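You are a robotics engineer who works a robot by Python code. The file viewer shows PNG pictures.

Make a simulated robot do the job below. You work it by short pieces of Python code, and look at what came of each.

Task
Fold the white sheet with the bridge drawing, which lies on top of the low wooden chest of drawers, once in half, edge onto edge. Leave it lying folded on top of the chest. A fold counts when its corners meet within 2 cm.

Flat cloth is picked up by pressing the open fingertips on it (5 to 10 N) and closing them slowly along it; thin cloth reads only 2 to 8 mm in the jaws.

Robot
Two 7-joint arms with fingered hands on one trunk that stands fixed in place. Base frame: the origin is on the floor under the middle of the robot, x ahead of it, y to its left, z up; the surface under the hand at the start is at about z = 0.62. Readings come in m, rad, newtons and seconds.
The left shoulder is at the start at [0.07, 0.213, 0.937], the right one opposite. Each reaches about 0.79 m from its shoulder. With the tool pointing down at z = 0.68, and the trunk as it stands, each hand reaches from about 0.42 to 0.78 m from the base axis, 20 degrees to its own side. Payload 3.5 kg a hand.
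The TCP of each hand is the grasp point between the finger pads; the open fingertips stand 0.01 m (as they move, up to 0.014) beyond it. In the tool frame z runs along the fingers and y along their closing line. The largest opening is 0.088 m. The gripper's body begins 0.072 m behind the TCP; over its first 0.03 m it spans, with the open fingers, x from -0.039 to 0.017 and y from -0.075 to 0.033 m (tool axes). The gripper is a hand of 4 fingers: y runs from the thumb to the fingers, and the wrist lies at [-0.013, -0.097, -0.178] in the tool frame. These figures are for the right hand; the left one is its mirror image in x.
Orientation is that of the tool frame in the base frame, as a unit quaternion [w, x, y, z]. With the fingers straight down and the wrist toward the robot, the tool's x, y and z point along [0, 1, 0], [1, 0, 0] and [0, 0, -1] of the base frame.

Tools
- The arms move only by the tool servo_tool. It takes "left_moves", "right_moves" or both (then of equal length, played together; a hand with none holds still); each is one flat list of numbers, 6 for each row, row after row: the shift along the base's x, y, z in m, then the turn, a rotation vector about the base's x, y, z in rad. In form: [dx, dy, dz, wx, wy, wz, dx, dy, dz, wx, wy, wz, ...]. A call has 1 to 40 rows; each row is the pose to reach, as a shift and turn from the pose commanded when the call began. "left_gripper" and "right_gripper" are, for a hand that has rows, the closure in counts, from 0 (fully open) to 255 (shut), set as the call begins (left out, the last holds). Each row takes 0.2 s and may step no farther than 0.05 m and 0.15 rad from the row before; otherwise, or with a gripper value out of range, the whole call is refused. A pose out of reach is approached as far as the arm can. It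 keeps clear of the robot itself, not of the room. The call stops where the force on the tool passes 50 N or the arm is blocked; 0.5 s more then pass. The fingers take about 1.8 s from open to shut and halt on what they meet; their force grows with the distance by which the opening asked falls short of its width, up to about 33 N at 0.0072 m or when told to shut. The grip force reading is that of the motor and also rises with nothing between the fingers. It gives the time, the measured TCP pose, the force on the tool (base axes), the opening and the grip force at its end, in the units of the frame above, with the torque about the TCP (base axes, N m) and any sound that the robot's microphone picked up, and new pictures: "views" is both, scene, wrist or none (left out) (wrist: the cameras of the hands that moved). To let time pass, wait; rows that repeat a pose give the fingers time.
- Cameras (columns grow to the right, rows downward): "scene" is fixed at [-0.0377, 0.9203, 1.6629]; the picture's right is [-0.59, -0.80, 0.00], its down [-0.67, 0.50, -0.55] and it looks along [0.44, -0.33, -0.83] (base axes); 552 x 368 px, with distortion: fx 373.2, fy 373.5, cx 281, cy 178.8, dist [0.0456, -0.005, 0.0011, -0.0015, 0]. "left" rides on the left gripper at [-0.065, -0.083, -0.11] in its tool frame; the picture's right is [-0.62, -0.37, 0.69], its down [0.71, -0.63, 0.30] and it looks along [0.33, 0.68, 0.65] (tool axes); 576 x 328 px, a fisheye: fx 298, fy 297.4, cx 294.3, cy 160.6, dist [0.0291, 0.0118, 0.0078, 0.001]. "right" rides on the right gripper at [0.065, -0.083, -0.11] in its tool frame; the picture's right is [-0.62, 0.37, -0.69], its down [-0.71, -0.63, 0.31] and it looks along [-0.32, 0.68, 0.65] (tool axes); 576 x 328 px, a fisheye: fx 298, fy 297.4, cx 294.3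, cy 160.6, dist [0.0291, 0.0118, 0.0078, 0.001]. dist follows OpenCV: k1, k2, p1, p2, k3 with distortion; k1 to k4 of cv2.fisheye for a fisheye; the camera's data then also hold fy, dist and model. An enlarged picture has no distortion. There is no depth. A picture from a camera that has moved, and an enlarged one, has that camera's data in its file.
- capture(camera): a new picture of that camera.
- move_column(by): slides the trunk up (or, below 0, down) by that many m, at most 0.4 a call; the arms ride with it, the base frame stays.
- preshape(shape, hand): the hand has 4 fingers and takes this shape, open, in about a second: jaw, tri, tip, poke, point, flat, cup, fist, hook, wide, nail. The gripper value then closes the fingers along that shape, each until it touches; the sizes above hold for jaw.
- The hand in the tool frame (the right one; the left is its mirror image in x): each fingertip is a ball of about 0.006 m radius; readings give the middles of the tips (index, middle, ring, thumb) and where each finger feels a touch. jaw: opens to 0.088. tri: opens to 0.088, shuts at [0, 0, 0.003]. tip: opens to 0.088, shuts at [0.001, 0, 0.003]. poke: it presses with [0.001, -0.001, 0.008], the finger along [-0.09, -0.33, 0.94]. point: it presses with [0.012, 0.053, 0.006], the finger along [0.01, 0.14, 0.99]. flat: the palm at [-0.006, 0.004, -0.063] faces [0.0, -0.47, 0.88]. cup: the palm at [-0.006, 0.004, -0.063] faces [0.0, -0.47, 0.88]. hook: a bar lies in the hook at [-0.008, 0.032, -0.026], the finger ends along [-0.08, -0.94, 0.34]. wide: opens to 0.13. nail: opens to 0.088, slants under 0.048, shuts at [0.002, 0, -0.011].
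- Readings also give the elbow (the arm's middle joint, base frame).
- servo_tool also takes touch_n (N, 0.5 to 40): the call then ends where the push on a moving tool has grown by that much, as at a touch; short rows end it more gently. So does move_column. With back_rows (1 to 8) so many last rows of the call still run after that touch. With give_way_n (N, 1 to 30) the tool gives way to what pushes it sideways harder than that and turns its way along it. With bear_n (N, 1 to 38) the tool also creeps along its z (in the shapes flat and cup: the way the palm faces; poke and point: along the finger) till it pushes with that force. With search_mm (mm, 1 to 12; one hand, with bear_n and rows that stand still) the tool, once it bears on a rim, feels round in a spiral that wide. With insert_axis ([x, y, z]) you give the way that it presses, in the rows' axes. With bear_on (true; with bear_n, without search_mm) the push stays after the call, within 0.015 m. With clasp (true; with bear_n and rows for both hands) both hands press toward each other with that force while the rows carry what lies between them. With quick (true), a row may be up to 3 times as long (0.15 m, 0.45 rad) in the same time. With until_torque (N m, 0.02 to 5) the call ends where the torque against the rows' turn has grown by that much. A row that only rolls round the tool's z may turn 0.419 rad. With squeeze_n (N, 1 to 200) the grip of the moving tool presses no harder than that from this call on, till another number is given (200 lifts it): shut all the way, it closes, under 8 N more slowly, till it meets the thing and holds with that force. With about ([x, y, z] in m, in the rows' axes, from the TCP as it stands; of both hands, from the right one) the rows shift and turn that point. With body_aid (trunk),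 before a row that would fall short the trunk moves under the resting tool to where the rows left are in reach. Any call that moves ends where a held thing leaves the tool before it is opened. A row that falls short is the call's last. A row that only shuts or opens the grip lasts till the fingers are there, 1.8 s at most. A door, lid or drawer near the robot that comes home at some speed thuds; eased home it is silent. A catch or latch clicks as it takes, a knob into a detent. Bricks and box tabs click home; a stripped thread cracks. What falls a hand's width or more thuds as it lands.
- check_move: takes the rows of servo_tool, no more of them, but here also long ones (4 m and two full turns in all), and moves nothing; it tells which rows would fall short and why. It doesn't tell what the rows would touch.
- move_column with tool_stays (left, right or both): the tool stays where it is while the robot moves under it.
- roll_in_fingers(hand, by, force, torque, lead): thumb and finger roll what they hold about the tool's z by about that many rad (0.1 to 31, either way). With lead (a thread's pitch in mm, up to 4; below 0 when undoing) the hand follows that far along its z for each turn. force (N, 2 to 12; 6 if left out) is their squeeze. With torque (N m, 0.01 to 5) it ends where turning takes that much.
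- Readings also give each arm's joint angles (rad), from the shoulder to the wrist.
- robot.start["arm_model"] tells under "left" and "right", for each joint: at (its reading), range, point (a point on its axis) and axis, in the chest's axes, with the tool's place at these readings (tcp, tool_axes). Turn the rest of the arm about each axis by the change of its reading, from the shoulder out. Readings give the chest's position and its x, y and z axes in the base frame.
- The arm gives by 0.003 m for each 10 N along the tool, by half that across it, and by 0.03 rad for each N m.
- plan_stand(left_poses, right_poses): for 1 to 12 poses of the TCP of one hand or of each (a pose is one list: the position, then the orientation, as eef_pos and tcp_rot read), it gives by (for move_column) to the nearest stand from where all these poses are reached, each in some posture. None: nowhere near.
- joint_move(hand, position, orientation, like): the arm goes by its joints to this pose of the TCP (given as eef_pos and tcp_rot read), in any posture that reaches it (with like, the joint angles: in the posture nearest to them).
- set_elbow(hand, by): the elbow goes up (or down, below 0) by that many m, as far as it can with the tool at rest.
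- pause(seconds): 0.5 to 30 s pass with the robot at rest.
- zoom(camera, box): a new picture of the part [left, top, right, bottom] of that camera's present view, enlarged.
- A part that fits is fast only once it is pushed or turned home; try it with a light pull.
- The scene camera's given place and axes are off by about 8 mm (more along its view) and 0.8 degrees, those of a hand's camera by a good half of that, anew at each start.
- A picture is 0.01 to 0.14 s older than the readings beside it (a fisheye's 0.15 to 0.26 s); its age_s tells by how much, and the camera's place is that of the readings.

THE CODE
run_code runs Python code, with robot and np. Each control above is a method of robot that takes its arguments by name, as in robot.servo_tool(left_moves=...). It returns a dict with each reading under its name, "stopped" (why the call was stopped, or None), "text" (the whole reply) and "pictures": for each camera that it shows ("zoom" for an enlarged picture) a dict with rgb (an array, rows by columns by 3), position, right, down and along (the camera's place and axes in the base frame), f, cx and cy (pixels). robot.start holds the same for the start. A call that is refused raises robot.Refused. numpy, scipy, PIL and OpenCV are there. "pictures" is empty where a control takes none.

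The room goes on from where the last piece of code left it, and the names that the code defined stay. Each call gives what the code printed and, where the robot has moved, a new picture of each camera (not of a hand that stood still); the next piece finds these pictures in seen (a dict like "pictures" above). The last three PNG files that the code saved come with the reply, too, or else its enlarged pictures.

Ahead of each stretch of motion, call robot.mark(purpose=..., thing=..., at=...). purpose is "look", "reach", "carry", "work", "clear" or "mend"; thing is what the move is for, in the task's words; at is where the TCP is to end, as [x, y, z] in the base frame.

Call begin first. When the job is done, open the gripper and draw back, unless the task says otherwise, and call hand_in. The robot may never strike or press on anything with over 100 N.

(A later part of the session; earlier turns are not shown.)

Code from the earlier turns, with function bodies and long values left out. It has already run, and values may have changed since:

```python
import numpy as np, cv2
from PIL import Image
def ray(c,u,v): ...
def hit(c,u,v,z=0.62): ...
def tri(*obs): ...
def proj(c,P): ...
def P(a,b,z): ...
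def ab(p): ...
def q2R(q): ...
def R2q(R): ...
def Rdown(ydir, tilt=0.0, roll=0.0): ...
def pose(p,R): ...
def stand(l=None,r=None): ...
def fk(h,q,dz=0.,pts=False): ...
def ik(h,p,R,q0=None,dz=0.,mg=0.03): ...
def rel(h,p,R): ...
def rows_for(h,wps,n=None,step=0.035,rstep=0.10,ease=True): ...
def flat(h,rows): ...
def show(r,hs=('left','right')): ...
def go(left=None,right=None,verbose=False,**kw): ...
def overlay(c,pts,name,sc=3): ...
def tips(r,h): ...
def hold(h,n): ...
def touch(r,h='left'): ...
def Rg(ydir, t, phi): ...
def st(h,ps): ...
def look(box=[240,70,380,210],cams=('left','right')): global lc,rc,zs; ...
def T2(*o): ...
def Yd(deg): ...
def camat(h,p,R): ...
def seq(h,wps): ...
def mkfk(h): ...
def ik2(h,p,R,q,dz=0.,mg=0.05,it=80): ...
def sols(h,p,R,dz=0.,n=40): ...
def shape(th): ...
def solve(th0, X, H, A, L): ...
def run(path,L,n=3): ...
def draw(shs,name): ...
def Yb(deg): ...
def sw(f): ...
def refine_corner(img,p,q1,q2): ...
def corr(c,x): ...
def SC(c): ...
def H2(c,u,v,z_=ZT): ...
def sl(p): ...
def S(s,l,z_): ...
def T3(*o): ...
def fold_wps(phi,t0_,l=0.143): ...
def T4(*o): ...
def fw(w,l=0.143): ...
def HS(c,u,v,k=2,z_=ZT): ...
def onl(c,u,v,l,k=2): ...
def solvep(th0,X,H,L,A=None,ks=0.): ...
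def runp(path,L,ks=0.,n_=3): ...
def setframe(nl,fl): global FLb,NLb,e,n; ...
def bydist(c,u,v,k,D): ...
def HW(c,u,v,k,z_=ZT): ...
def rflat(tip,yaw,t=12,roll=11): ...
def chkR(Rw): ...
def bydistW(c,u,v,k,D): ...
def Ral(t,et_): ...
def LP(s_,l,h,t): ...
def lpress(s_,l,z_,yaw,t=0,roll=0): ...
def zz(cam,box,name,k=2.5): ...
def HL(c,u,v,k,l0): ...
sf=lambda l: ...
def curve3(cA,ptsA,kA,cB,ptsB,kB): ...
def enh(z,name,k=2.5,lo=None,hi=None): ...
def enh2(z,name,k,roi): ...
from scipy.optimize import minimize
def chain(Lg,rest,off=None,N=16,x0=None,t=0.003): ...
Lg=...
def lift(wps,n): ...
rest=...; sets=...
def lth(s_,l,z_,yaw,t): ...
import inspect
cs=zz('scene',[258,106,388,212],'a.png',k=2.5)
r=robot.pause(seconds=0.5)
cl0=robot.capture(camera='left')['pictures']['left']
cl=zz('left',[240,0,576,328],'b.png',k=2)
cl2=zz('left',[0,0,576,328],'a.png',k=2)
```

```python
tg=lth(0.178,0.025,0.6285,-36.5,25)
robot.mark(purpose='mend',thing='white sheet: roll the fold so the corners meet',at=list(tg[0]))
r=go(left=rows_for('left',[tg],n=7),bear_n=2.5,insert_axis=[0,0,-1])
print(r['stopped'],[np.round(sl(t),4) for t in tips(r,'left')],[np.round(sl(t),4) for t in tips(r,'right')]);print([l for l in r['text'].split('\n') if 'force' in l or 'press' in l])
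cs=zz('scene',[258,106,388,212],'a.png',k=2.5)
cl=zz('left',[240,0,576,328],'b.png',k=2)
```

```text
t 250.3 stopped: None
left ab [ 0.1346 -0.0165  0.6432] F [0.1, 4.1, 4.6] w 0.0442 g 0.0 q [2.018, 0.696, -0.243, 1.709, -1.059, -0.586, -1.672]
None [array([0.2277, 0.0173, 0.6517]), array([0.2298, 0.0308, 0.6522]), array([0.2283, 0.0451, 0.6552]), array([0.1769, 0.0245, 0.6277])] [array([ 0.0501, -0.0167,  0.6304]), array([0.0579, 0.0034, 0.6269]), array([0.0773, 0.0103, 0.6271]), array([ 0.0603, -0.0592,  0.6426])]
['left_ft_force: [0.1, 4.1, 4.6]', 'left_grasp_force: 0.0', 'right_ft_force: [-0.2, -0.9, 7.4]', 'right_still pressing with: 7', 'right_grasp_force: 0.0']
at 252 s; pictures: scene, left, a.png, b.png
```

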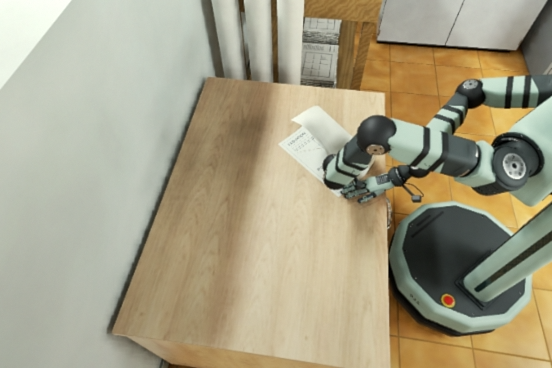

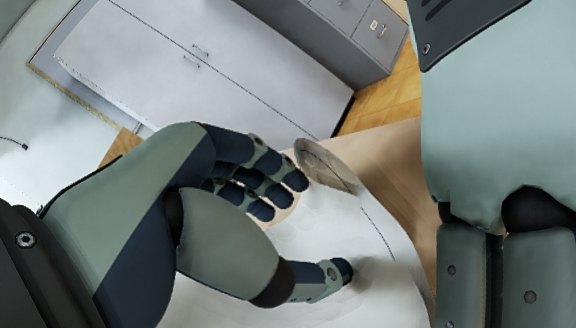

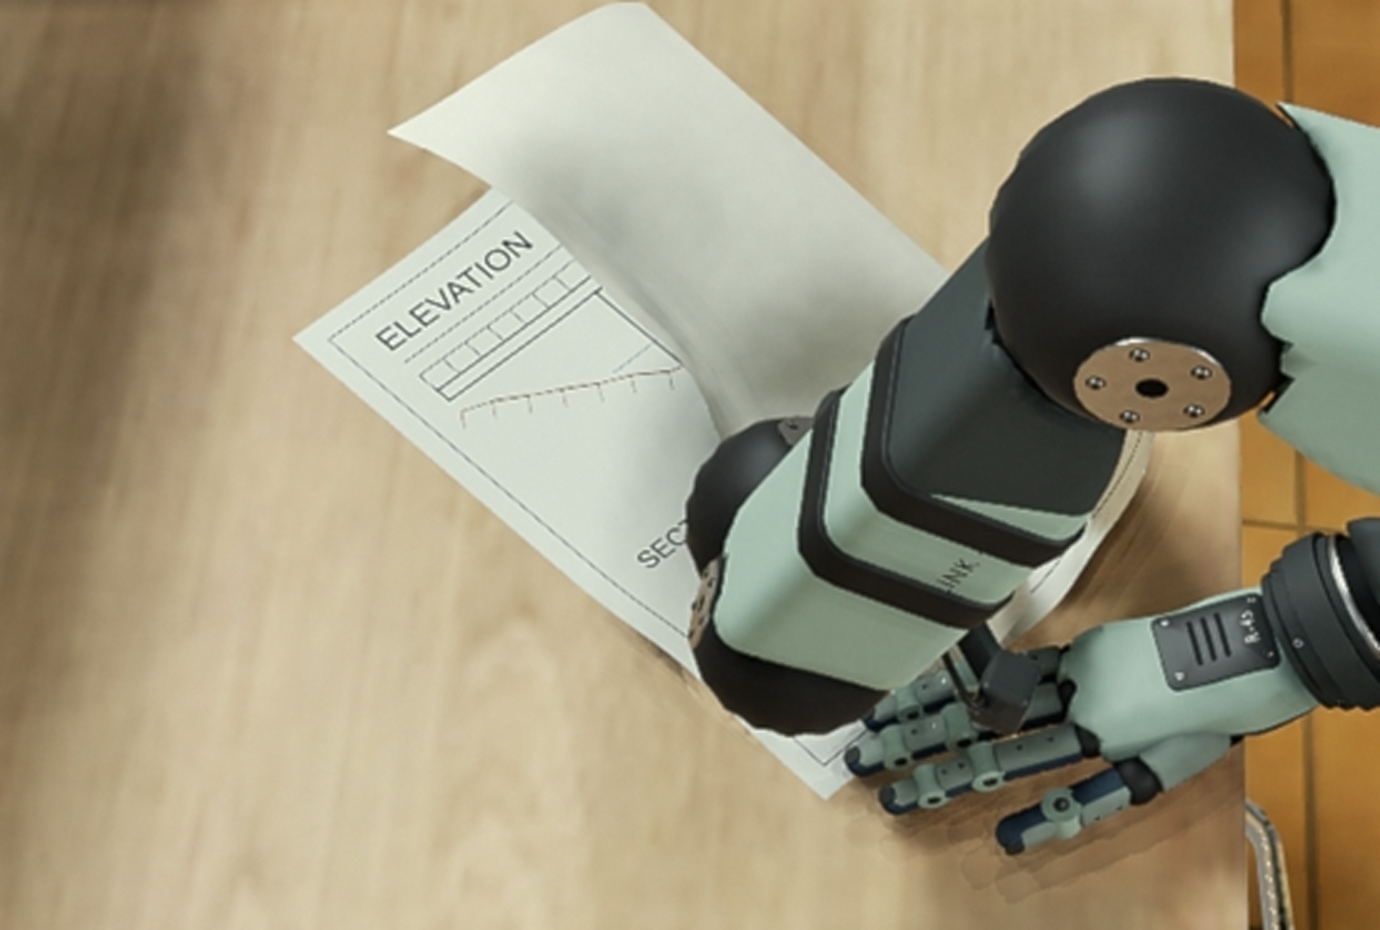

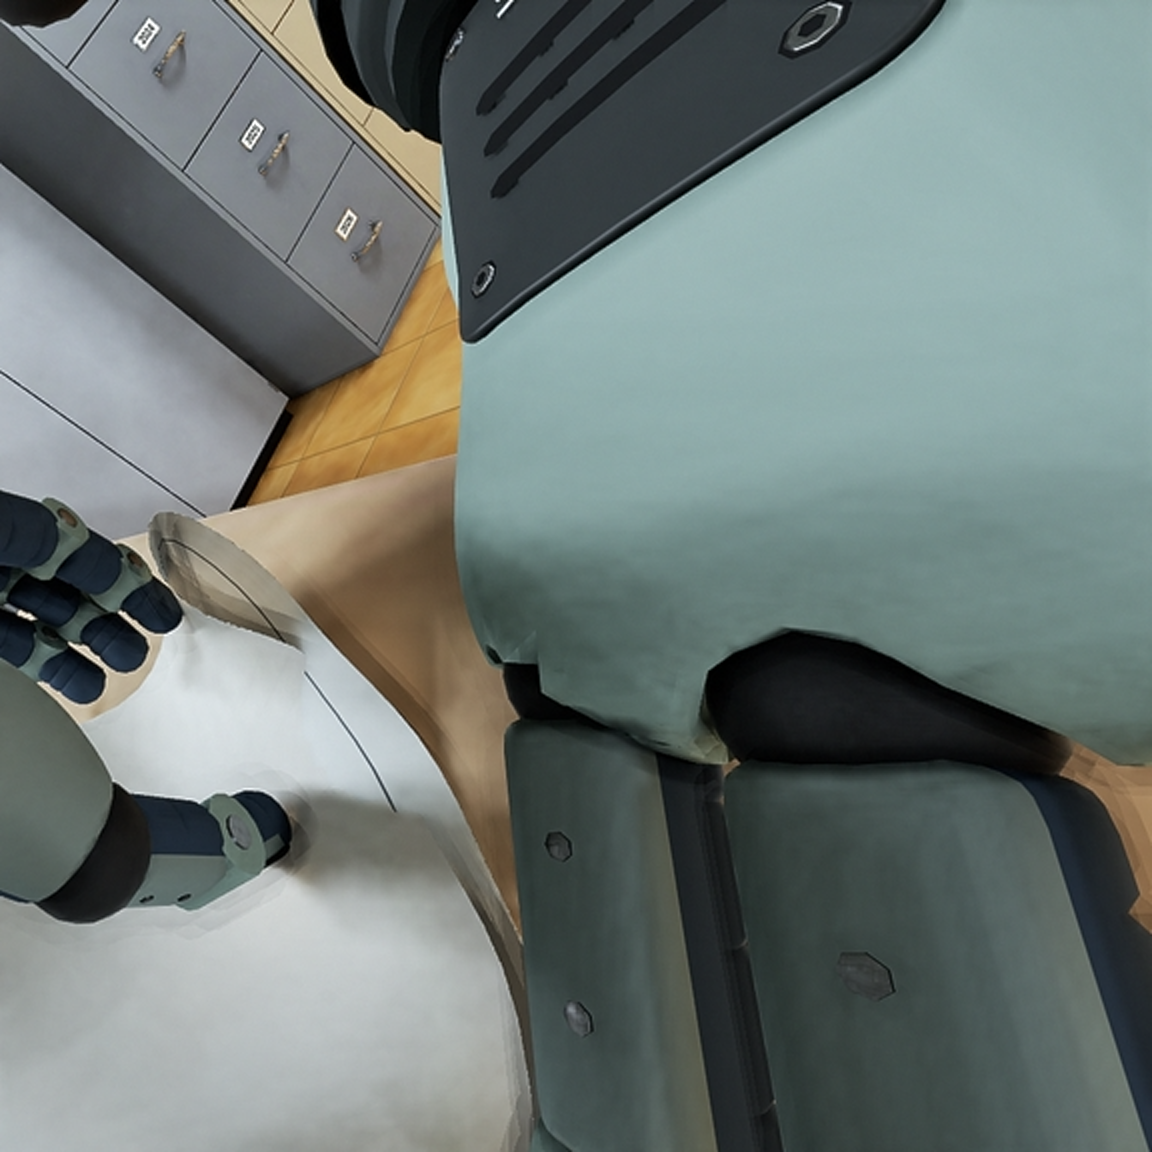

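```python
cl=zz('left',[220,110,440,328],'b.png',k=2)
cl2=zz('left',[0,0,576,328],'a.png',k=2)
cs=zz('scene',[270,92,400,212],'c.png',k=2.2)
```

```text
at 254 s; pictures: b.png, a.png, c.png
```

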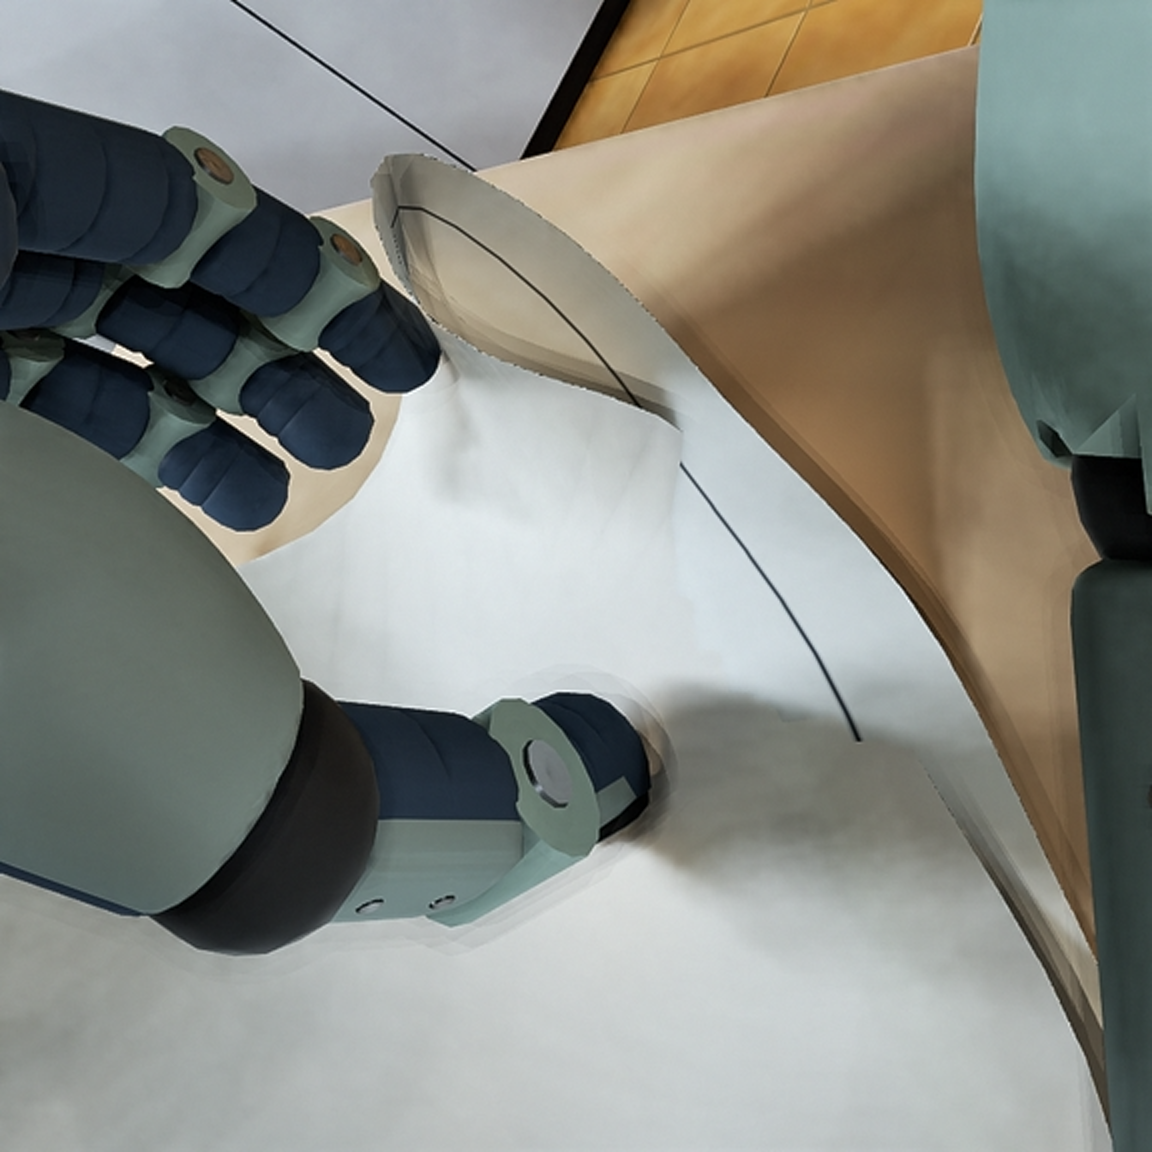

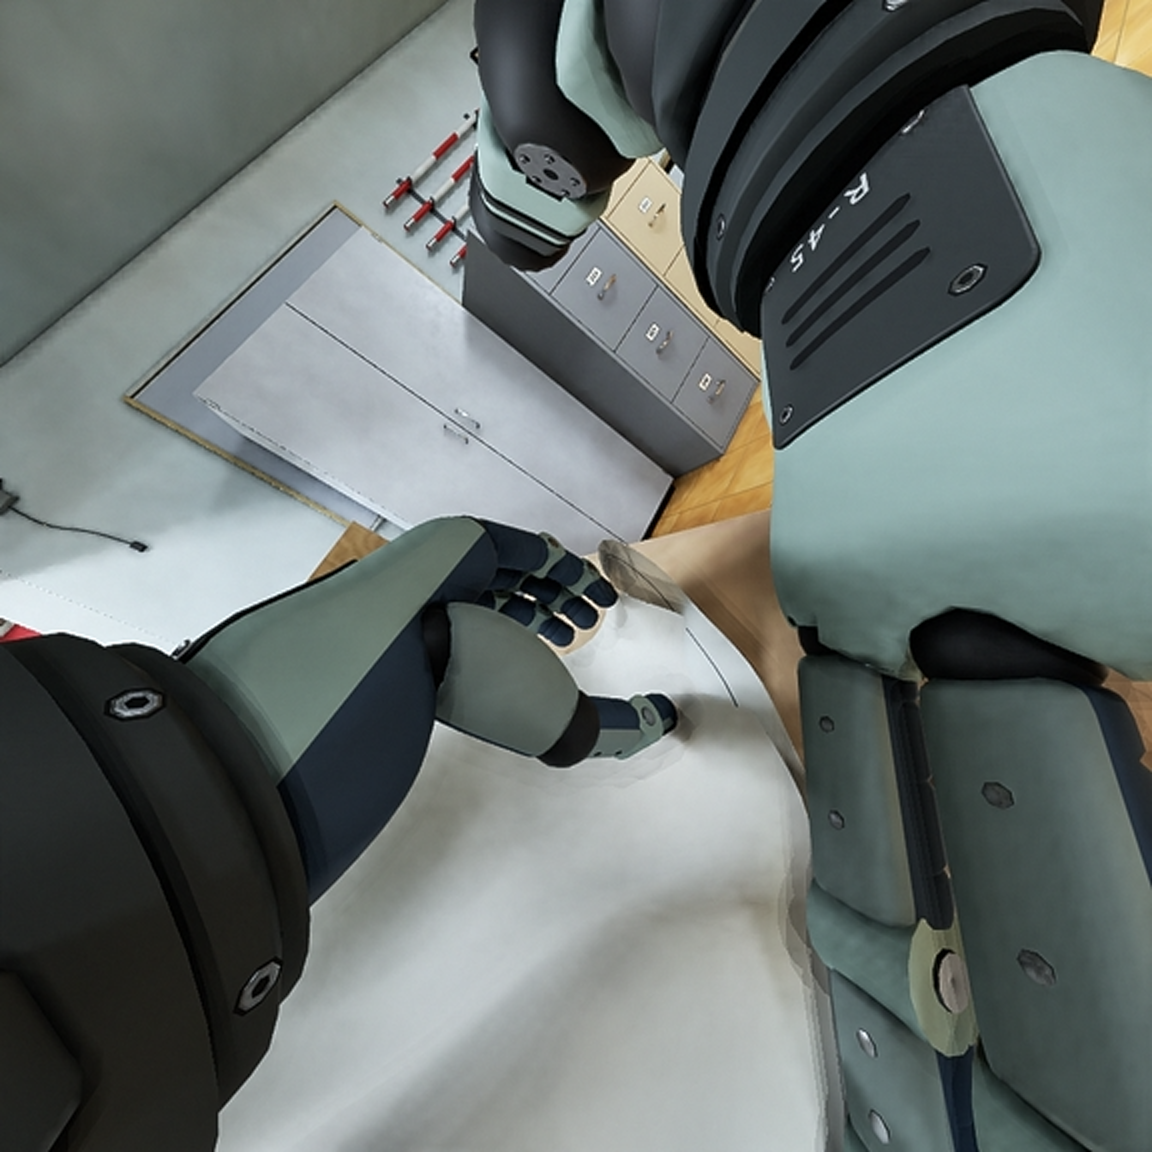

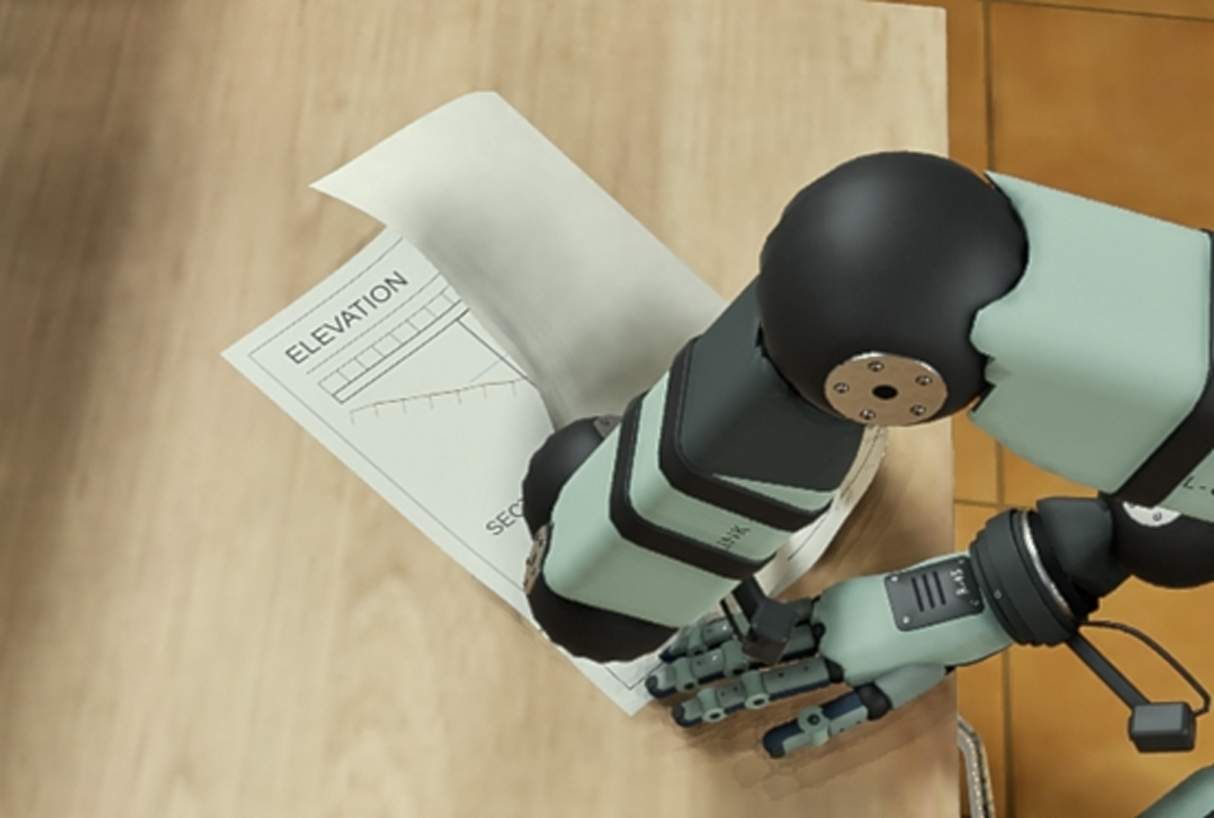

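```python
for uv in [(390,160),(470,172),(600,268),(700,372),(850,530),(950,655),(1030,820),(1098,955)]:
    print('lower',uv,HL(cl,*uv,2,-0.012),HL(cl,*uv,2,-0.02))
for uv in [(375,190),(410,290),(480,350),(680,430),(920,760),(1040,960),(1110,1140)]:
    print('flap',uv,HL(cl,*uv,2,-0.012),HL(cl,*uv,2,0.0))
for z in (0.62,0.65,0.68,0.70):
    print(z,[np.round(HS(SC(cs),*uv,2.2,z),3) for uv in [(310,186),(490,92),(460,293),(545,405)]])
print(HS(SC(cs),222,353,2.2),HS(SC(cs),634,715,2.2))
r=robot.pause(seconds=0.5);print([l for l in r['text'].split('\n') if 'force' in l or 'press' in l or 'touch' in l])
cr=zz('right',[0,0,576,328],'c.png',k=2)
```

```text
lower (390, 160) [ 0.1786 -0.012   0.6793] [ 0.1448 -0.02    0.6893]
lower (470, 172) [ 0.1935 -0.012   0.6681] [ 0.1547 -0.02    0.6818]
lower (600, 268) [ 0.1924 -0.012   0.6518] [ 0.154 -0.02   0.671]
lower (700, 372) [ 0.1807 -0.012   0.6431] [ 0.1462 -0.02    0.6652]
lower (850, 530) [ 0.1651 -0.012   0.6322] [ 0.1358 -0.02    0.6579]
lower (950, 655) [ 0.1519 -0.012   0.629 ] [ 0.127  -0.02    0.6558]
lower (1030, 820) [ 0.1335 -0.012   0.6348] [ 0.1148 -0.02    0.6597]
lower (1098, 955) [ 0.123  -0.012   0.6378] [ 0.1078 -0.02    0.6617]
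flap (375, 190) [ 0.168  -0.012   0.6819] [0.2134 0.     0.6682]
flap (410, 290) [ 0.1526 -0.012   0.6806] [0.1903 0.     0.6663]
flap (480, 350) [ 0.1503 -0.012   0.6753] [0.1869 0.     0.6582]
flap (680, 430) [ 0.161  -0.012   0.6534] [0.2029 0.     0.6255]
flap (920, 760) [ 0.1324 -0.012   0.6457] [0.16   0.     0.6138]
flap (1040, 960) [ 0.1195 -0.012   0.6456] [0.1407 0.     0.6138]
flap (1110, 1140) [ 0.1097 -0.012   0.6493] [0.1259 0.     0.6193]
0.62 [array([0.196, 0.335, 0.62 ]), array([0.317, 0.304, 0.62 ]), array([0.19 , 0.225, 0.62 ]), array([0.16 , 0.145, 0.62 ])]
0.65 [array([0.175, 0.317, 0.65 ]), array([0.292, 0.288, 0.65 ]), array([0.169, 0.211, 0.65 ]), array([0.139, 0.133, 0.65 ])]
0.68 [array([0.153, 0.3  , 0.68 ]), array([0.267, 0.271, 0.68 ]), array([0.147, 0.196, 0.68 ]), array([0.119, 0.121, 0.68 ])]
0.7 [array([0.139, 0.288, 0.7  ]), array([0.25, 0.26, 0.7 ]), array([0.133, 0.187, 0.7  ]), array([0.105, 0.113, 0.7  ])]
[0.0775 0.2946 0.618 ] [0.0403 0.0006 0.618 ]
['left_ft_force: [0.0, 3.3, 0.9]', 'left_mean force: [-1.33, 3.24, 2.0]', 'left_grasp_force: 0.0', 'right_ft_force: [-0.5, -2.8, 8.4]', 'right_mean force: [-0.44, -2.98, 7.72]', 'right_still pressing with: 7', 'right_grasp_force: 0.0']
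at 255 s; pictures: scene, c.png
```

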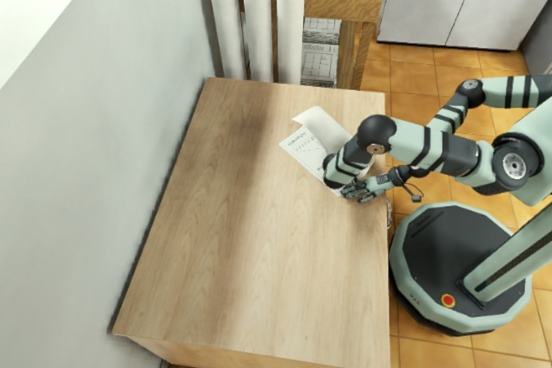

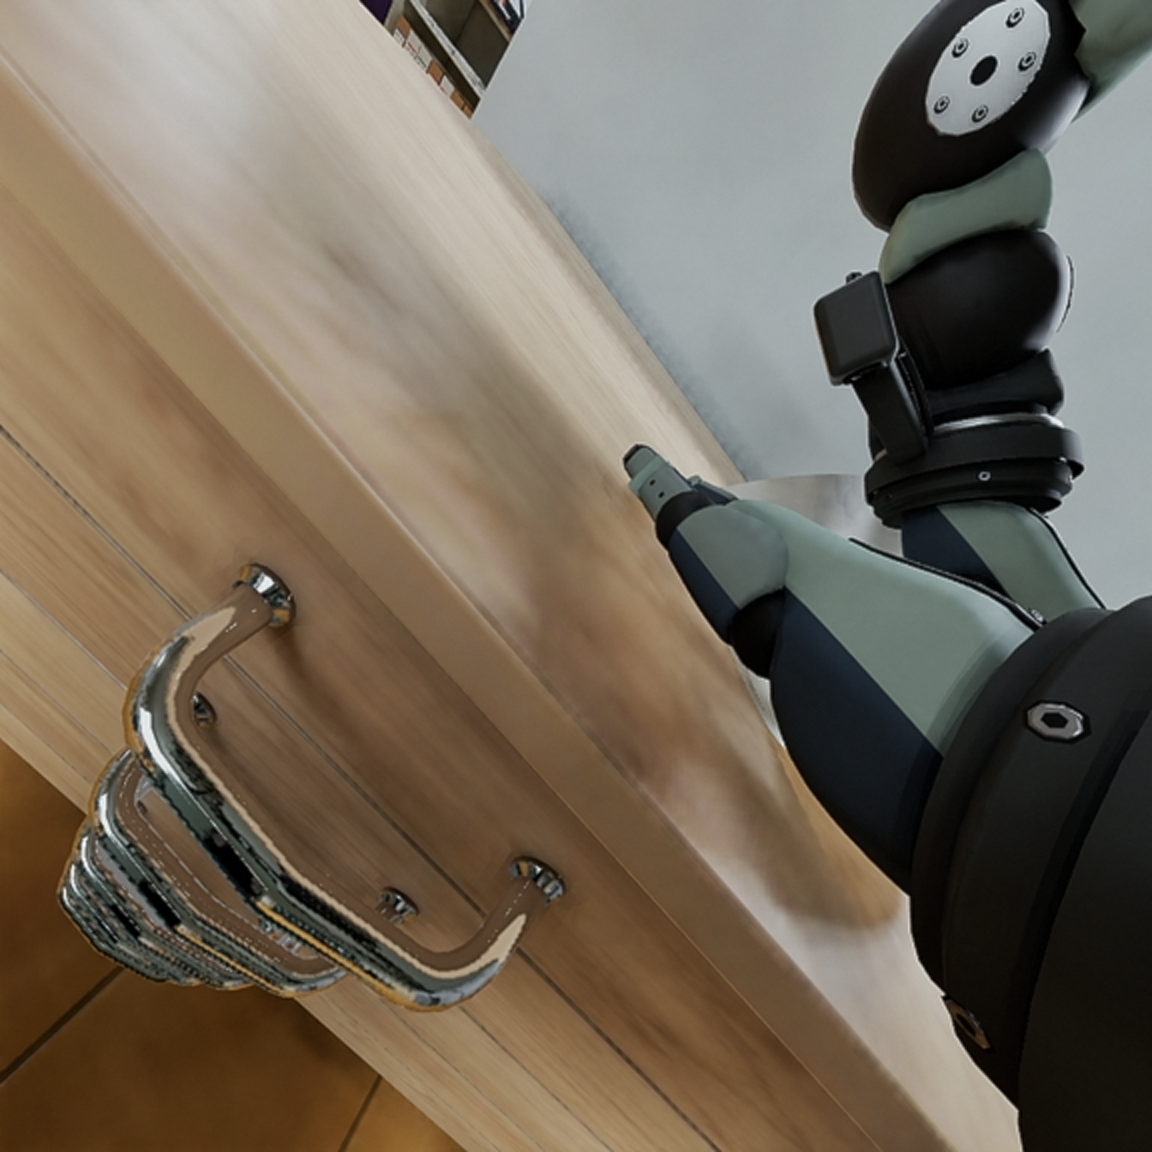

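```python
w=[lth(0.166,0.027,0.632,-36,25),lth(0.150,0.030,0.642,-35,25),lth(0.138,0.032,0.660,-34.5,25)]
robot.mark(purpose='mend',thing='white sheet: release the buckled flap',at=list(w[-1][0]))
r=lift(w,10)
print(r['stopped'],[np.round(sl(t),4) for t in tips(r,'left')],[np.round(sl(t),4) for t in tips(r,'right')]);print([l for l in r['text'].split('\n') if 'force' in l or 'press' in l])
cs=zz('scene',[258,106,388,212],'a.png',k=2.5)
cl=zz('left',[240,100,470,328],'b.png',k=2)
cl2=zz('left',[0,0,576,328],'c.png',k=2)
```

```text
t 257.3 stopped: None
left ab [0.105 0.013 0.673] F [-0.1, -0.5, -0.4] w 0.0433 g 0.0 q [2.142, 0.764, -0.335, 1.676, -1.094, -0.695, -1.597]
None [array([0.1869, 0.0262, 0.6816]), array([0.1885, 0.0398, 0.6819]), array([0.1866, 0.054 , 0.6849]), array([0.1372, 0.032 , 0.6594])] [array([ 0.0495, -0.0152,  0.629 ]), array([0.0564, 0.0058, 0.6251]), array([0.0765, 0.013 , 0.627 ]), array([ 0.0597, -0.0577,  0.6411])]
['left_ft_force: [-0.1, -0.5, -0.4]', 'left_grasp_force: 0.0', 'right_ft_force: [-0.3, -2.5, 7.3]', 'right_still pressing with: 7', 'right_grasp_force: 0.1']
at 257 s; pictures: scene, left, a.png, b.png, c.png
```

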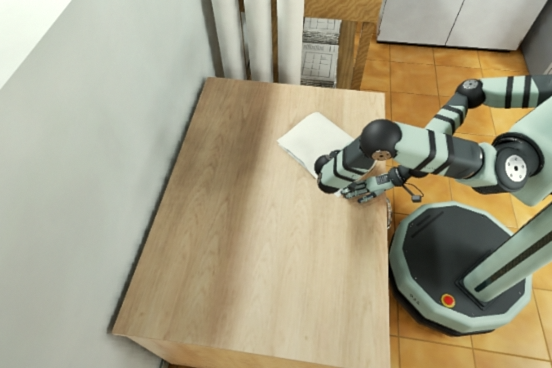

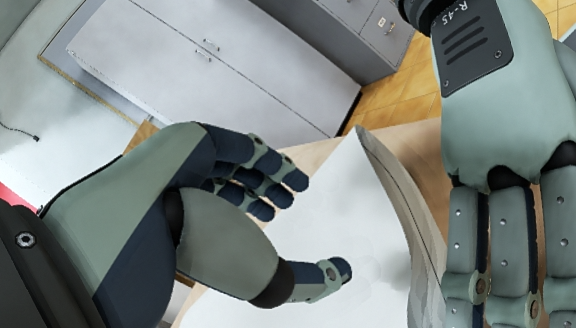

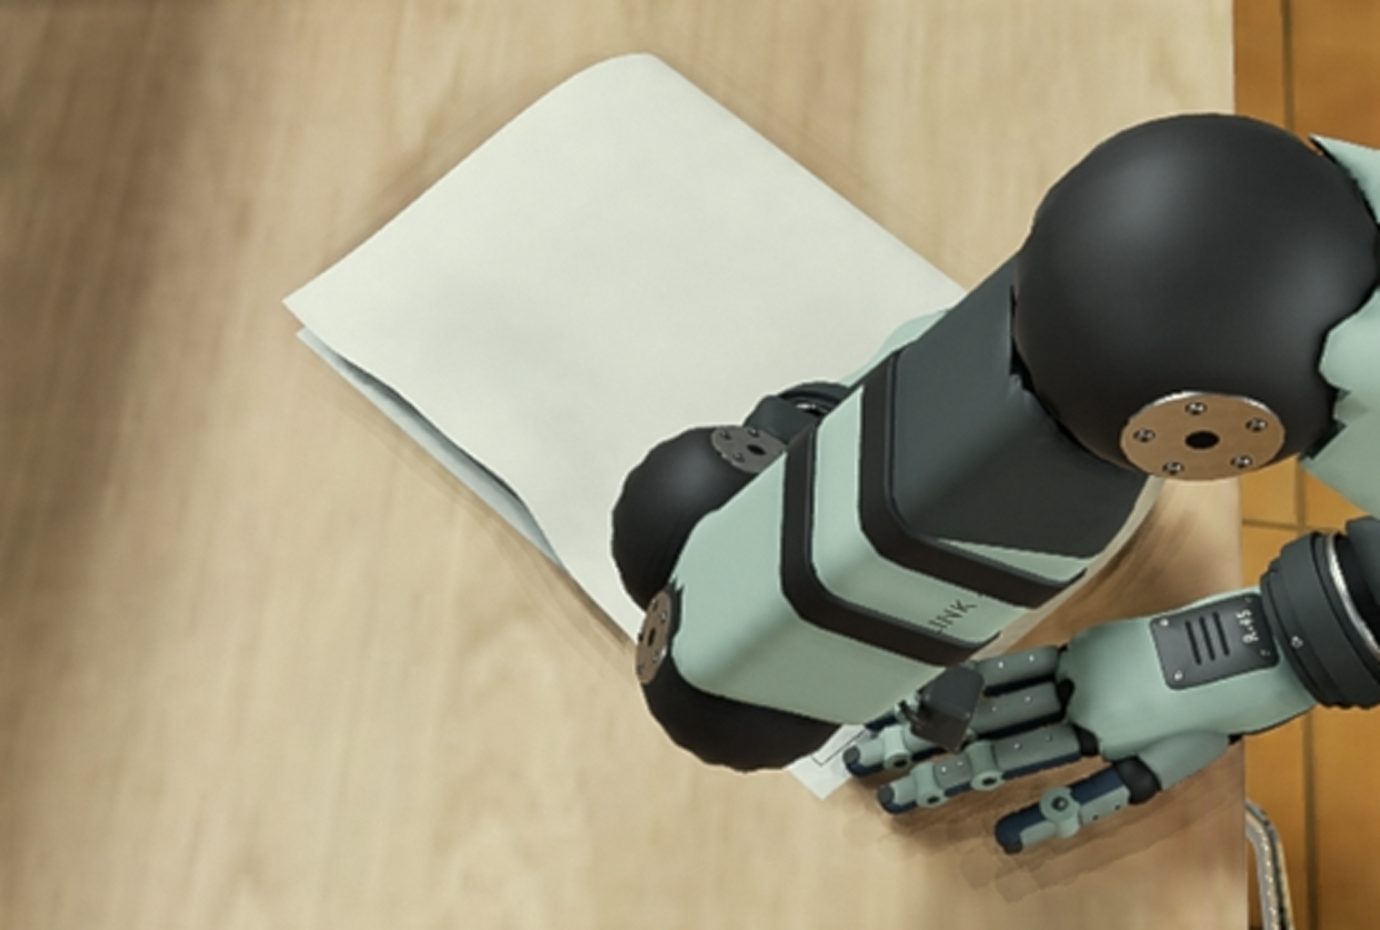

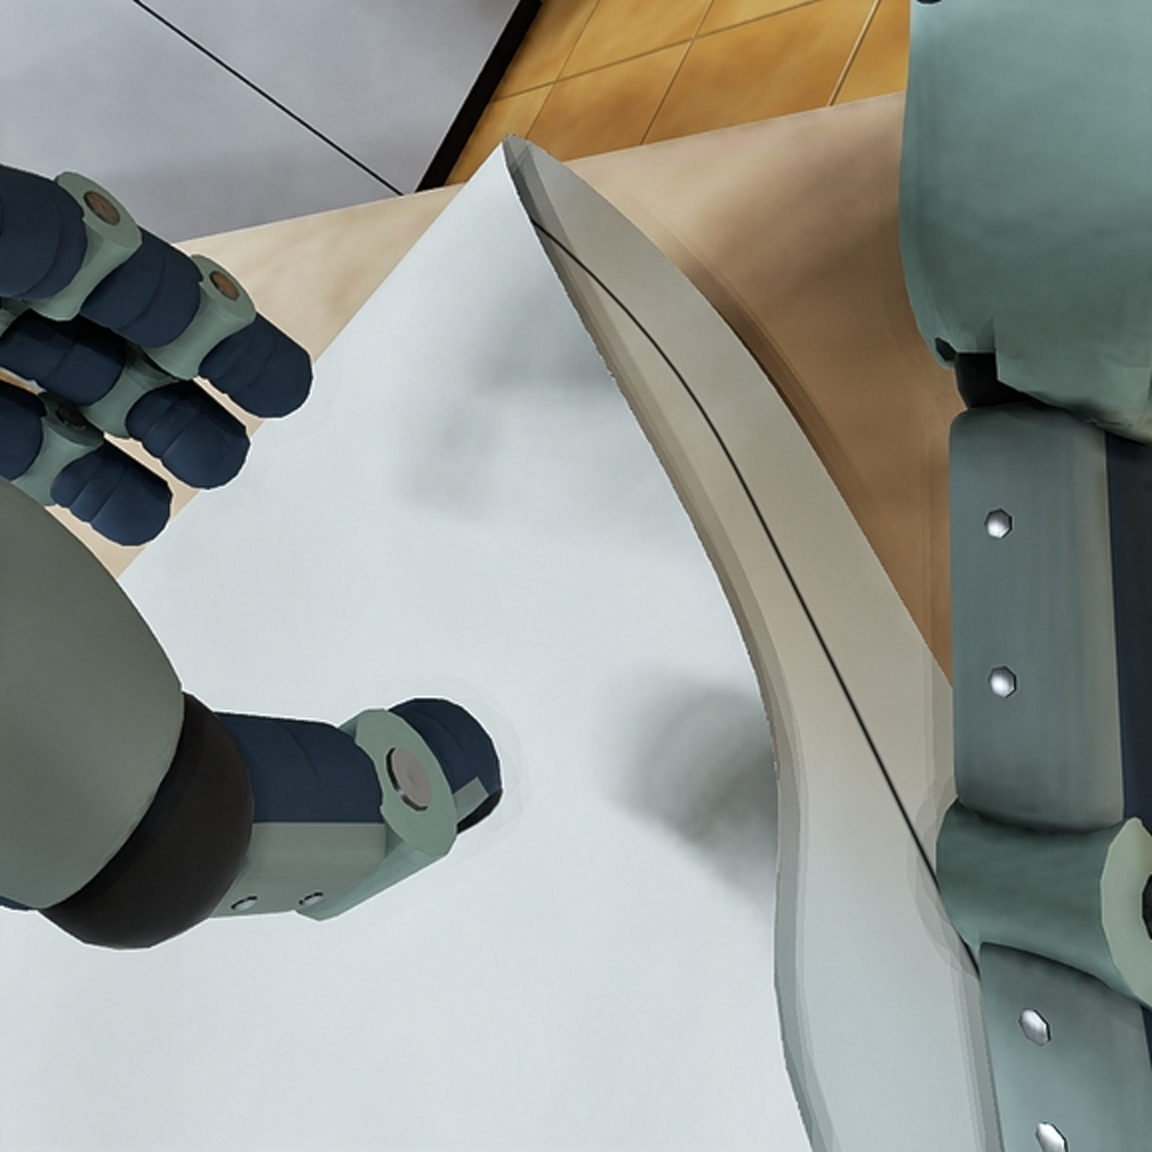

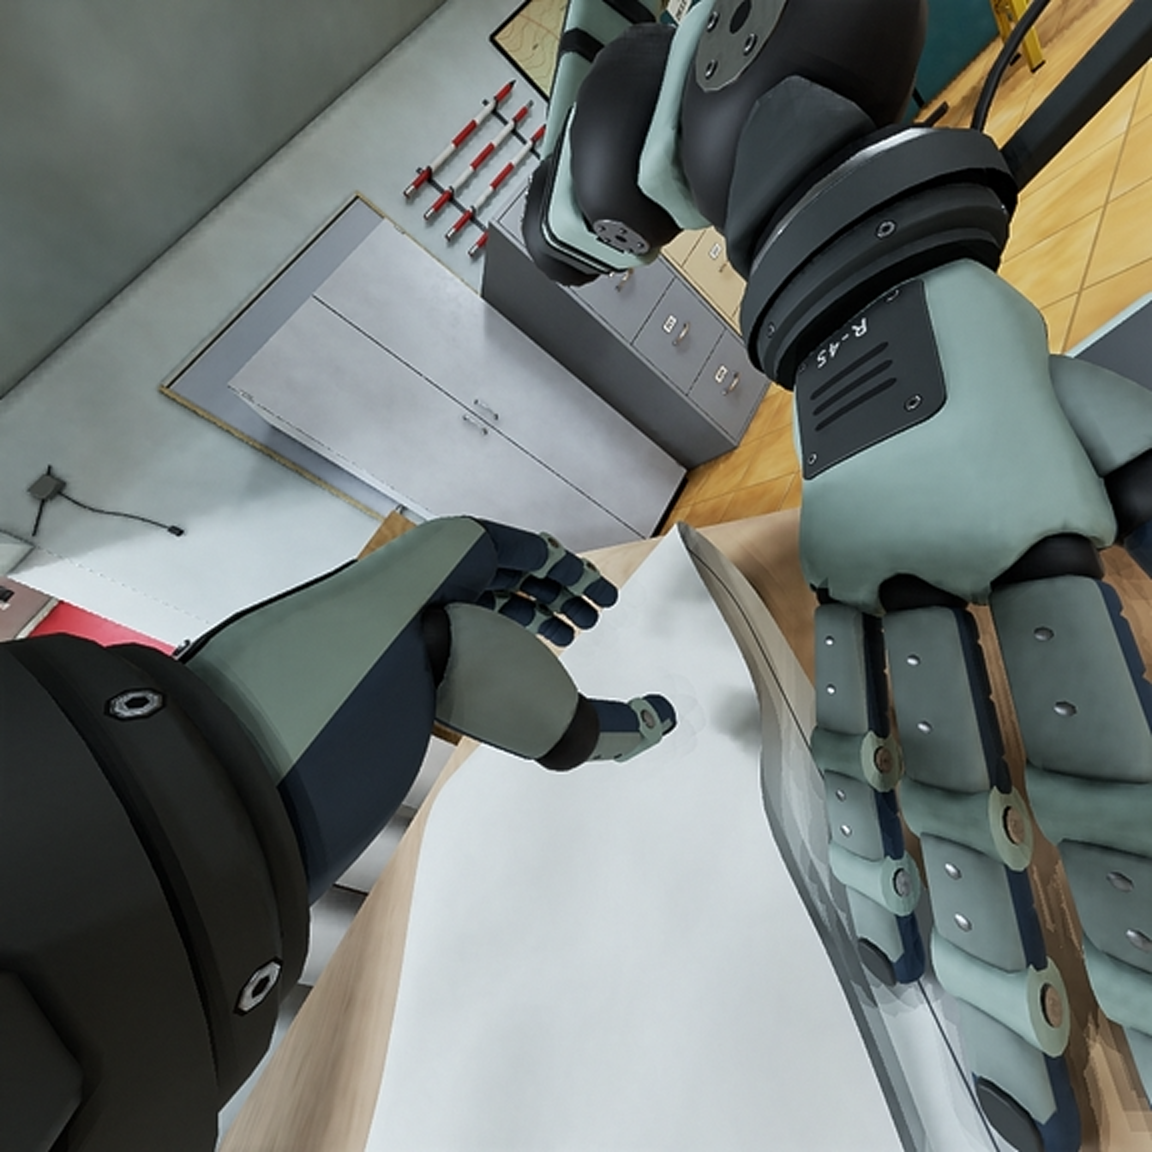

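```python
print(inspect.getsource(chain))
for uv in [(760,760),(775,850),(830,960),(870,1060),(903,1148)]:
    print(uv,[np.round(HS(cl2,*uv,2,z),4) for z in (0.622,0.63)])
print('far',HS(SC(cs),298,333,2.5),HS(SC(cs),283,301,2.5,0.622),'near',HS(SC(cs),823,798,2.5))
import os,time,sys;print(os.cpu_count(),sys.version)
try:
    import numba;print('numba')
except Exception as ex: print(ex)
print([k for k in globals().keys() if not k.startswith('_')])
```

```text
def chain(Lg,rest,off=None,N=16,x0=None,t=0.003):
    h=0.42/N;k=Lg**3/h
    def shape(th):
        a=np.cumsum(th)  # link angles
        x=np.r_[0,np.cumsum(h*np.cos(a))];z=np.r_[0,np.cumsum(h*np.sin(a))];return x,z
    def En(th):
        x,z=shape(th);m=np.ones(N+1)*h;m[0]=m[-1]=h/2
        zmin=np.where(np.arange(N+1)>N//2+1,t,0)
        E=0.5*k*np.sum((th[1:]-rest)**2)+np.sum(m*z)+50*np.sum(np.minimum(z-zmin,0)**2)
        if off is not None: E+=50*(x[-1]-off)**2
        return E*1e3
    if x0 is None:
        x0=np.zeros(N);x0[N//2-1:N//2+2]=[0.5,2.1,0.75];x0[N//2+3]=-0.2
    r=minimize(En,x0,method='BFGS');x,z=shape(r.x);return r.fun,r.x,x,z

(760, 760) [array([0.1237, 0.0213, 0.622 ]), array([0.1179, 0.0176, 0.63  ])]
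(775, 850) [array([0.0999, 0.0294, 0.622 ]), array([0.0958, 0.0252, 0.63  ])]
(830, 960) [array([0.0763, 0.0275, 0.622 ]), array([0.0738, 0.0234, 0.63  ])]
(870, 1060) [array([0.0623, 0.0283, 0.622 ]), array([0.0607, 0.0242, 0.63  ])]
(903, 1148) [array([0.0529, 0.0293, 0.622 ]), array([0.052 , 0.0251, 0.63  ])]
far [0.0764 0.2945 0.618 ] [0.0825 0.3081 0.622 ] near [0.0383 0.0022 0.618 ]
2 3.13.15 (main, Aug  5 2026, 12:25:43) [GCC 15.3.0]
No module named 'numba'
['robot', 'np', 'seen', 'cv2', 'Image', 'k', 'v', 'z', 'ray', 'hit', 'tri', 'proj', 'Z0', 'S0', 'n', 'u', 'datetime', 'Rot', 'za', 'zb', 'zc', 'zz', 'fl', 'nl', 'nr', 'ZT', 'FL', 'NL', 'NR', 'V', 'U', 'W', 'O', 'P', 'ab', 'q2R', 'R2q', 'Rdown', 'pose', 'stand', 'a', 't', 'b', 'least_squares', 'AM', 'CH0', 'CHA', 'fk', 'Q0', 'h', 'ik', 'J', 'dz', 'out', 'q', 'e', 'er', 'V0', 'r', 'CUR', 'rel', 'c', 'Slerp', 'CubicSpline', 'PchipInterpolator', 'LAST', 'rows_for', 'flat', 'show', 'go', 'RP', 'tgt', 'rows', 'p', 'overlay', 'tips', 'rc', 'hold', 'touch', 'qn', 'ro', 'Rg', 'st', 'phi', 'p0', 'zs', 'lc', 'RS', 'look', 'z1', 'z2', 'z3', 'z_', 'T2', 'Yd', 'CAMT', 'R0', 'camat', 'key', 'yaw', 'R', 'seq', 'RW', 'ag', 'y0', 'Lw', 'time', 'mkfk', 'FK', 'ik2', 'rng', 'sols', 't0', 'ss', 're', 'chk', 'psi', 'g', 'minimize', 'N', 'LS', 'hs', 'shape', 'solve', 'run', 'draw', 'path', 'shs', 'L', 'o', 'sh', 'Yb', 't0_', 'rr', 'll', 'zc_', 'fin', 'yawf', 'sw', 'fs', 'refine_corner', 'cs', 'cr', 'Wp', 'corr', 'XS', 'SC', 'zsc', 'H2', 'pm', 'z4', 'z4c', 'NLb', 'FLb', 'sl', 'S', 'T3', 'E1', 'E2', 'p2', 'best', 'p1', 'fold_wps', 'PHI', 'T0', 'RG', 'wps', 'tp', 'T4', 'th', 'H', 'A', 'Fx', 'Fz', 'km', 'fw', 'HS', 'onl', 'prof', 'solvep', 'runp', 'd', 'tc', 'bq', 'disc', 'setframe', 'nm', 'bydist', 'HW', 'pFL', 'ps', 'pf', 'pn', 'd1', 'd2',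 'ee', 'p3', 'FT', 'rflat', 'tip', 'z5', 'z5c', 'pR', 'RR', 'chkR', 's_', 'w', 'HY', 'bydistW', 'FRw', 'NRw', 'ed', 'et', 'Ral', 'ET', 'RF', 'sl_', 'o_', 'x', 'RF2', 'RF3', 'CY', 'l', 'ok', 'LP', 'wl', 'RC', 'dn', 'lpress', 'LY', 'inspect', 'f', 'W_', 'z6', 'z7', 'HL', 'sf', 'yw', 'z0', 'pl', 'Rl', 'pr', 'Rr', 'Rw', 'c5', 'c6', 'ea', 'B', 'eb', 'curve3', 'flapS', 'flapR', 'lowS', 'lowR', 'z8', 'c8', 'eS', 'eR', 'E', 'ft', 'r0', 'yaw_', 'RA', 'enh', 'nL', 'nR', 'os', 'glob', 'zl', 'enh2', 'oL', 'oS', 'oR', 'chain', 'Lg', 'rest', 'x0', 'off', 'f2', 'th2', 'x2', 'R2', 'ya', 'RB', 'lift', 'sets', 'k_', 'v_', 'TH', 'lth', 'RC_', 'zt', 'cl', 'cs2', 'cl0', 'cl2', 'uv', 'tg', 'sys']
at 257 s; pictures: none, as the robot has not moved
```

```python
print(Lg,rest,sets)
import shutil;print(shutil.which('gcc'),shutil.which('cc'),shutil.which('tcc'))
import scipy;print(scipy.__version__,np.__version__)
try:
    import matplotlib;print('mpl')
except Exception as ex: print(ex)
for uv in [(507,140),(540,150),(620,210),(720,320),(820,455),(900,590),(948,680)]:
    print('lower',uv,HL(cl,*uv,2,-0.014),HL(cl,*uv,2,-0.008))
for uv in [(505,145),(540,235),(620,395),(700,550),(765,700),(778,850),(777,990),(812,1148)]:
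    print('flap',uv,HL(cl,*uv,2,-0.01),HL(cl,*uv,2,0.0),HL(cl,*uv,2,0.01),HL(cl,*uv,2,0.02))
```

```text
0.06 [ 0.      0.      0.      0.      0.      0.      0.      1.0472  1.0472
  0.      0.     -0.4363  0.7854  0.      0.    ] {9: 60, 13: 45, 12: -25}
None None None
1.16.1 2.3.5
No module named 'matplotlib'
lower (507, 140) [ 0.2174 -0.014   0.6618] [ 0.2766 -0.008   0.6365]
lower (540, 150) [ 0.2385 -0.014   0.6469] [ 0.3047 -0.008   0.6167]
lower (620, 210) [ 0.2442 -0.014   0.6244] [ 0.3123 -0.008   0.5866]
lower (720, 320) [ 0.2038 -0.014   0.6211] [ 0.2585 -0.008   0.5822]
lower (820, 455) [ 0.1574 -0.014   0.6312] [ 0.1965 -0.008   0.5957]
lower (900, 590) [ 0.1235 -0.014   0.6449] [ 0.1513 -0.008   0.6139]
lower (948, 680) [ 0.1078 -0.014   0.6524] [ 0.1304 -0.008   0.6239]
flap (505, 145) [ 0.2478 -0.01    0.6485] [0.3424 0.     0.6079] [0.4369 0.01   0.5673] [0.5314 0.02   0.5267]
flap (540, 235) [ 0.1875 -0.01    0.662 ] [0.2545 0.     0.6276] [0.3216 0.01   0.5932] [0.3886 0.02   0.5587]
flap (620, 395) [ 0.1381 -0.01    0.6697] [0.1827 0.     0.6388] [0.2273 0.01   0.6079] [0.2719 0.02   0.577 ]
flap (700, 550) [ 0.1118 -0.01    0.6734] [0.1445 0.     0.6442] [0.1771 0.01   0.615 ] [0.2098 0.02   0.5858]
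flap (765, 700) [ 0.0942 -0.01    0.6776] [0.1188 0.     0.6503] [0.1434 0.01   0.623 ] [0.168  0.02   0.5957]
flap (778, 850) [ 0.0794 -0.01    0.6864] [0.0972 0.     0.663 ] [0.1151 0.01   0.6397] [0.133  0.02   0.6163]
flap (777, 990) [ 0.0699 -0.01    0.6927] [0.0836 0.     0.6723] [0.0972 0.01   0.6518] [0.1108 0.02   0.6314]
flap (812, 1148) [ 0.0634 -0.01    0.6953] [0.074 0.    0.676] [0.0847 0.01   0.6568] [0.0953 0.02   0.6375]
at 257 s; pictures: none, as the robot has not moved
```

```python
NN=16;hh=0.42/NN
def shp(th):
    a=np.cumsum(th);return np.r_[0,np.cumsum(hh*np.cos(a))],np.r_[0,np.cumsum(hh*np.sin(a))]
def mkrest(d):
    r_=np.zeros(NN-1)
    for k_,v_ in d.items(): r_[k_-1]=np.radians(v_)
    return r_
def ch2(rest,x0,pin=None,balls=(),Lg=0.06,t=0.003):
    k=Lg**3/hh
    m=np.ones(NN+1)*hh;m[0]=m[-1]=hh/2
    zmin=np.where(np.arange(NN+1)>NN//2+1,t,0)
    def En(th):
        x,z=shp(th)
        E=0.5*k*np.sum((th[1:]-rest)**2)+np.sum(m*z)+100*np.sum(np.minimum(z-zmin,0)**2)
        if pin is not None:
            u=8+pin[0]/hh;i=int(u);f=u-i
            px=x[i]*(1-f)+x[i+1]*f;pz=z[i]*(1-f)+z[i+1]*f
            E+=100*((px-pin[1])**2+(pz-t)**2)
            # lower is clamped under the pin too
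            zl=np.interp(pin[1],np.maximum.accumulate(x[:9]),z[:9]);E+=100*zl**2
        for bx,bz,br in balls:
            P0=np.c_[x[:-1],z[:-1]];D=np.c_[np.diff(x),np.diff(z)]
            tt=np.clip(((np.array([bx,bz])-P0)*D).sum(1)/hh**2,0,1)
            d=np.linalg.norm(P0+D*tt[:,None]-[bx,bz],axis=1)
            E+=100*np.sum(np.minimum(d-br,0)**2)
        return E*1e3
    r=minimize(En,x0,method='BFGS');return r.fun,r.x
def drawc(im,th,ox,oy,col=(0,0,0),sc=1500,balls=(),txt=''):
    x,z=shp(th);pts=np.c_[ox+x*sc,oy-z*sc].astype(int)
    cv2.line(im,(ox,oy+2),(ox+int(0.27*sc),oy+2),(150,150,150),1)
    cv2.polylines(im,[pts],False,col,2,cv2.LINE_AA)
    cv2.circle(im,tuple(pts[8]),4,(255,0,0),-1);cv2.circle(im,tuple(pts[9]),4,(0,0,255),-1)
    for bx,bz,br in balls: cv2.circle(im,(int(ox+bx*sc),int(oy-bz*sc)),int(br*sc),(0,150,0),1,cv2.LINE_AA)
    cv2.putText(im,txt,(ox,oy-90),0,0.45,(0,0,0),1,cv2.LINE_AA)
x0=np.zeros(NN);x0[7:10]=[0.5,2.1,0.75];x0[11]=-0.2
for d in [{8:90},{8:60},{7:30,8:90},{7:45,8:90},{7:60,8:90},{7:60,8:60},{7:45,8:75},{7:45,8:90,9:60},{7:45,8:90,9:90},{7:45,8:90,9:45},{7:45,8:90,10:60},{7:45,8:90,10:90},{7:45,8:90,10:-30}]:
    f_,th_=ch2(mkrest(d),x0);x_,z_=shp(th_)
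    print(d,'x',round(x_[-1],4),'crease',round(x_[8],3),round(z_[8],3),'H',round(z_.max(),3),np.round(np.degrees(th_[5:13])))
```

```text
{8: 90} x 0.002 crease 0.208 0.01 H 0.02 [ -1.   2.  21. 134.  26.  11.   0.  -5.]
{8: 60} x 0.0048 crease 0.206 0.013 H 0.029 [ -1.   3.  30. 113.  35.  17.   4.  -4.]
{7: 30, 8: 90} x -0.0074 crease 0.2 0.02 H 0.023 [ -1.   2.  50. 124.  17.   4.  -3.  -7.]
{7: 45, 8: 90} x -0.0128 crease 0.195 0.023 H 0.023 [ -1.   1.  64. 118.  12.   1.  -5.  -7.]
{7: 60, 8: 90} x -0.0183 crease 0.189 0.025 H 0.025 [ -1.   1.  77. 111.   7.  -2.  -7.  -6.]
{7: 60, 8: 60} x -0.0254 crease 0.182 0.027 H 0.027 [-1.  5. 91. 89. 13.  1. -5. -7.]
{7: 45, 8: 75} x -0.0153 crease 0.192 0.025 H 0.025 [ -1.   2.  70. 107.  15.   3.  -4.  -7.]
{7: 45, 8: 90, 9: 60} x 0.0027 crease 0.203 0.017 H 0.032 [ -0.  -1.  45. 103.  62.  -6. -10.  -9.]
{7: 45, 8: 90, 9: 90} x 0.0136 crease 0.206 0.013 H 0.034 [  0.  -3.  35.  94.  87.  -9. -12. -10.]
{7: 45, 8: 90, 9: 45} x -0.002 crease 0.201 0.019 H 0.03 [ -0.  -0.  50. 107.  49.  -4.  -9.  -8.]
{7: 45, 8: 90, 10: 60} x 0.0016 crease 0.2 0.02 H 0.036 [ -0.  -0.  51. 109.   4.  53. -12. -13.]
{7: 45, 8: 90, 10: 90} x 0.0162 crease 0.203 0.017 H 0.046 [ -0.  -1.  43. 104.   0.  81. -14. -15.]
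{7: 45, 8: 90, 10: -30} x -0.0138 crease 0.192 0.025 H 0.025 [ -1.   2.  70. 122.  16. -24.  -1.  -3.]
at 257 s; pictures: none, as the robot has not moved
```

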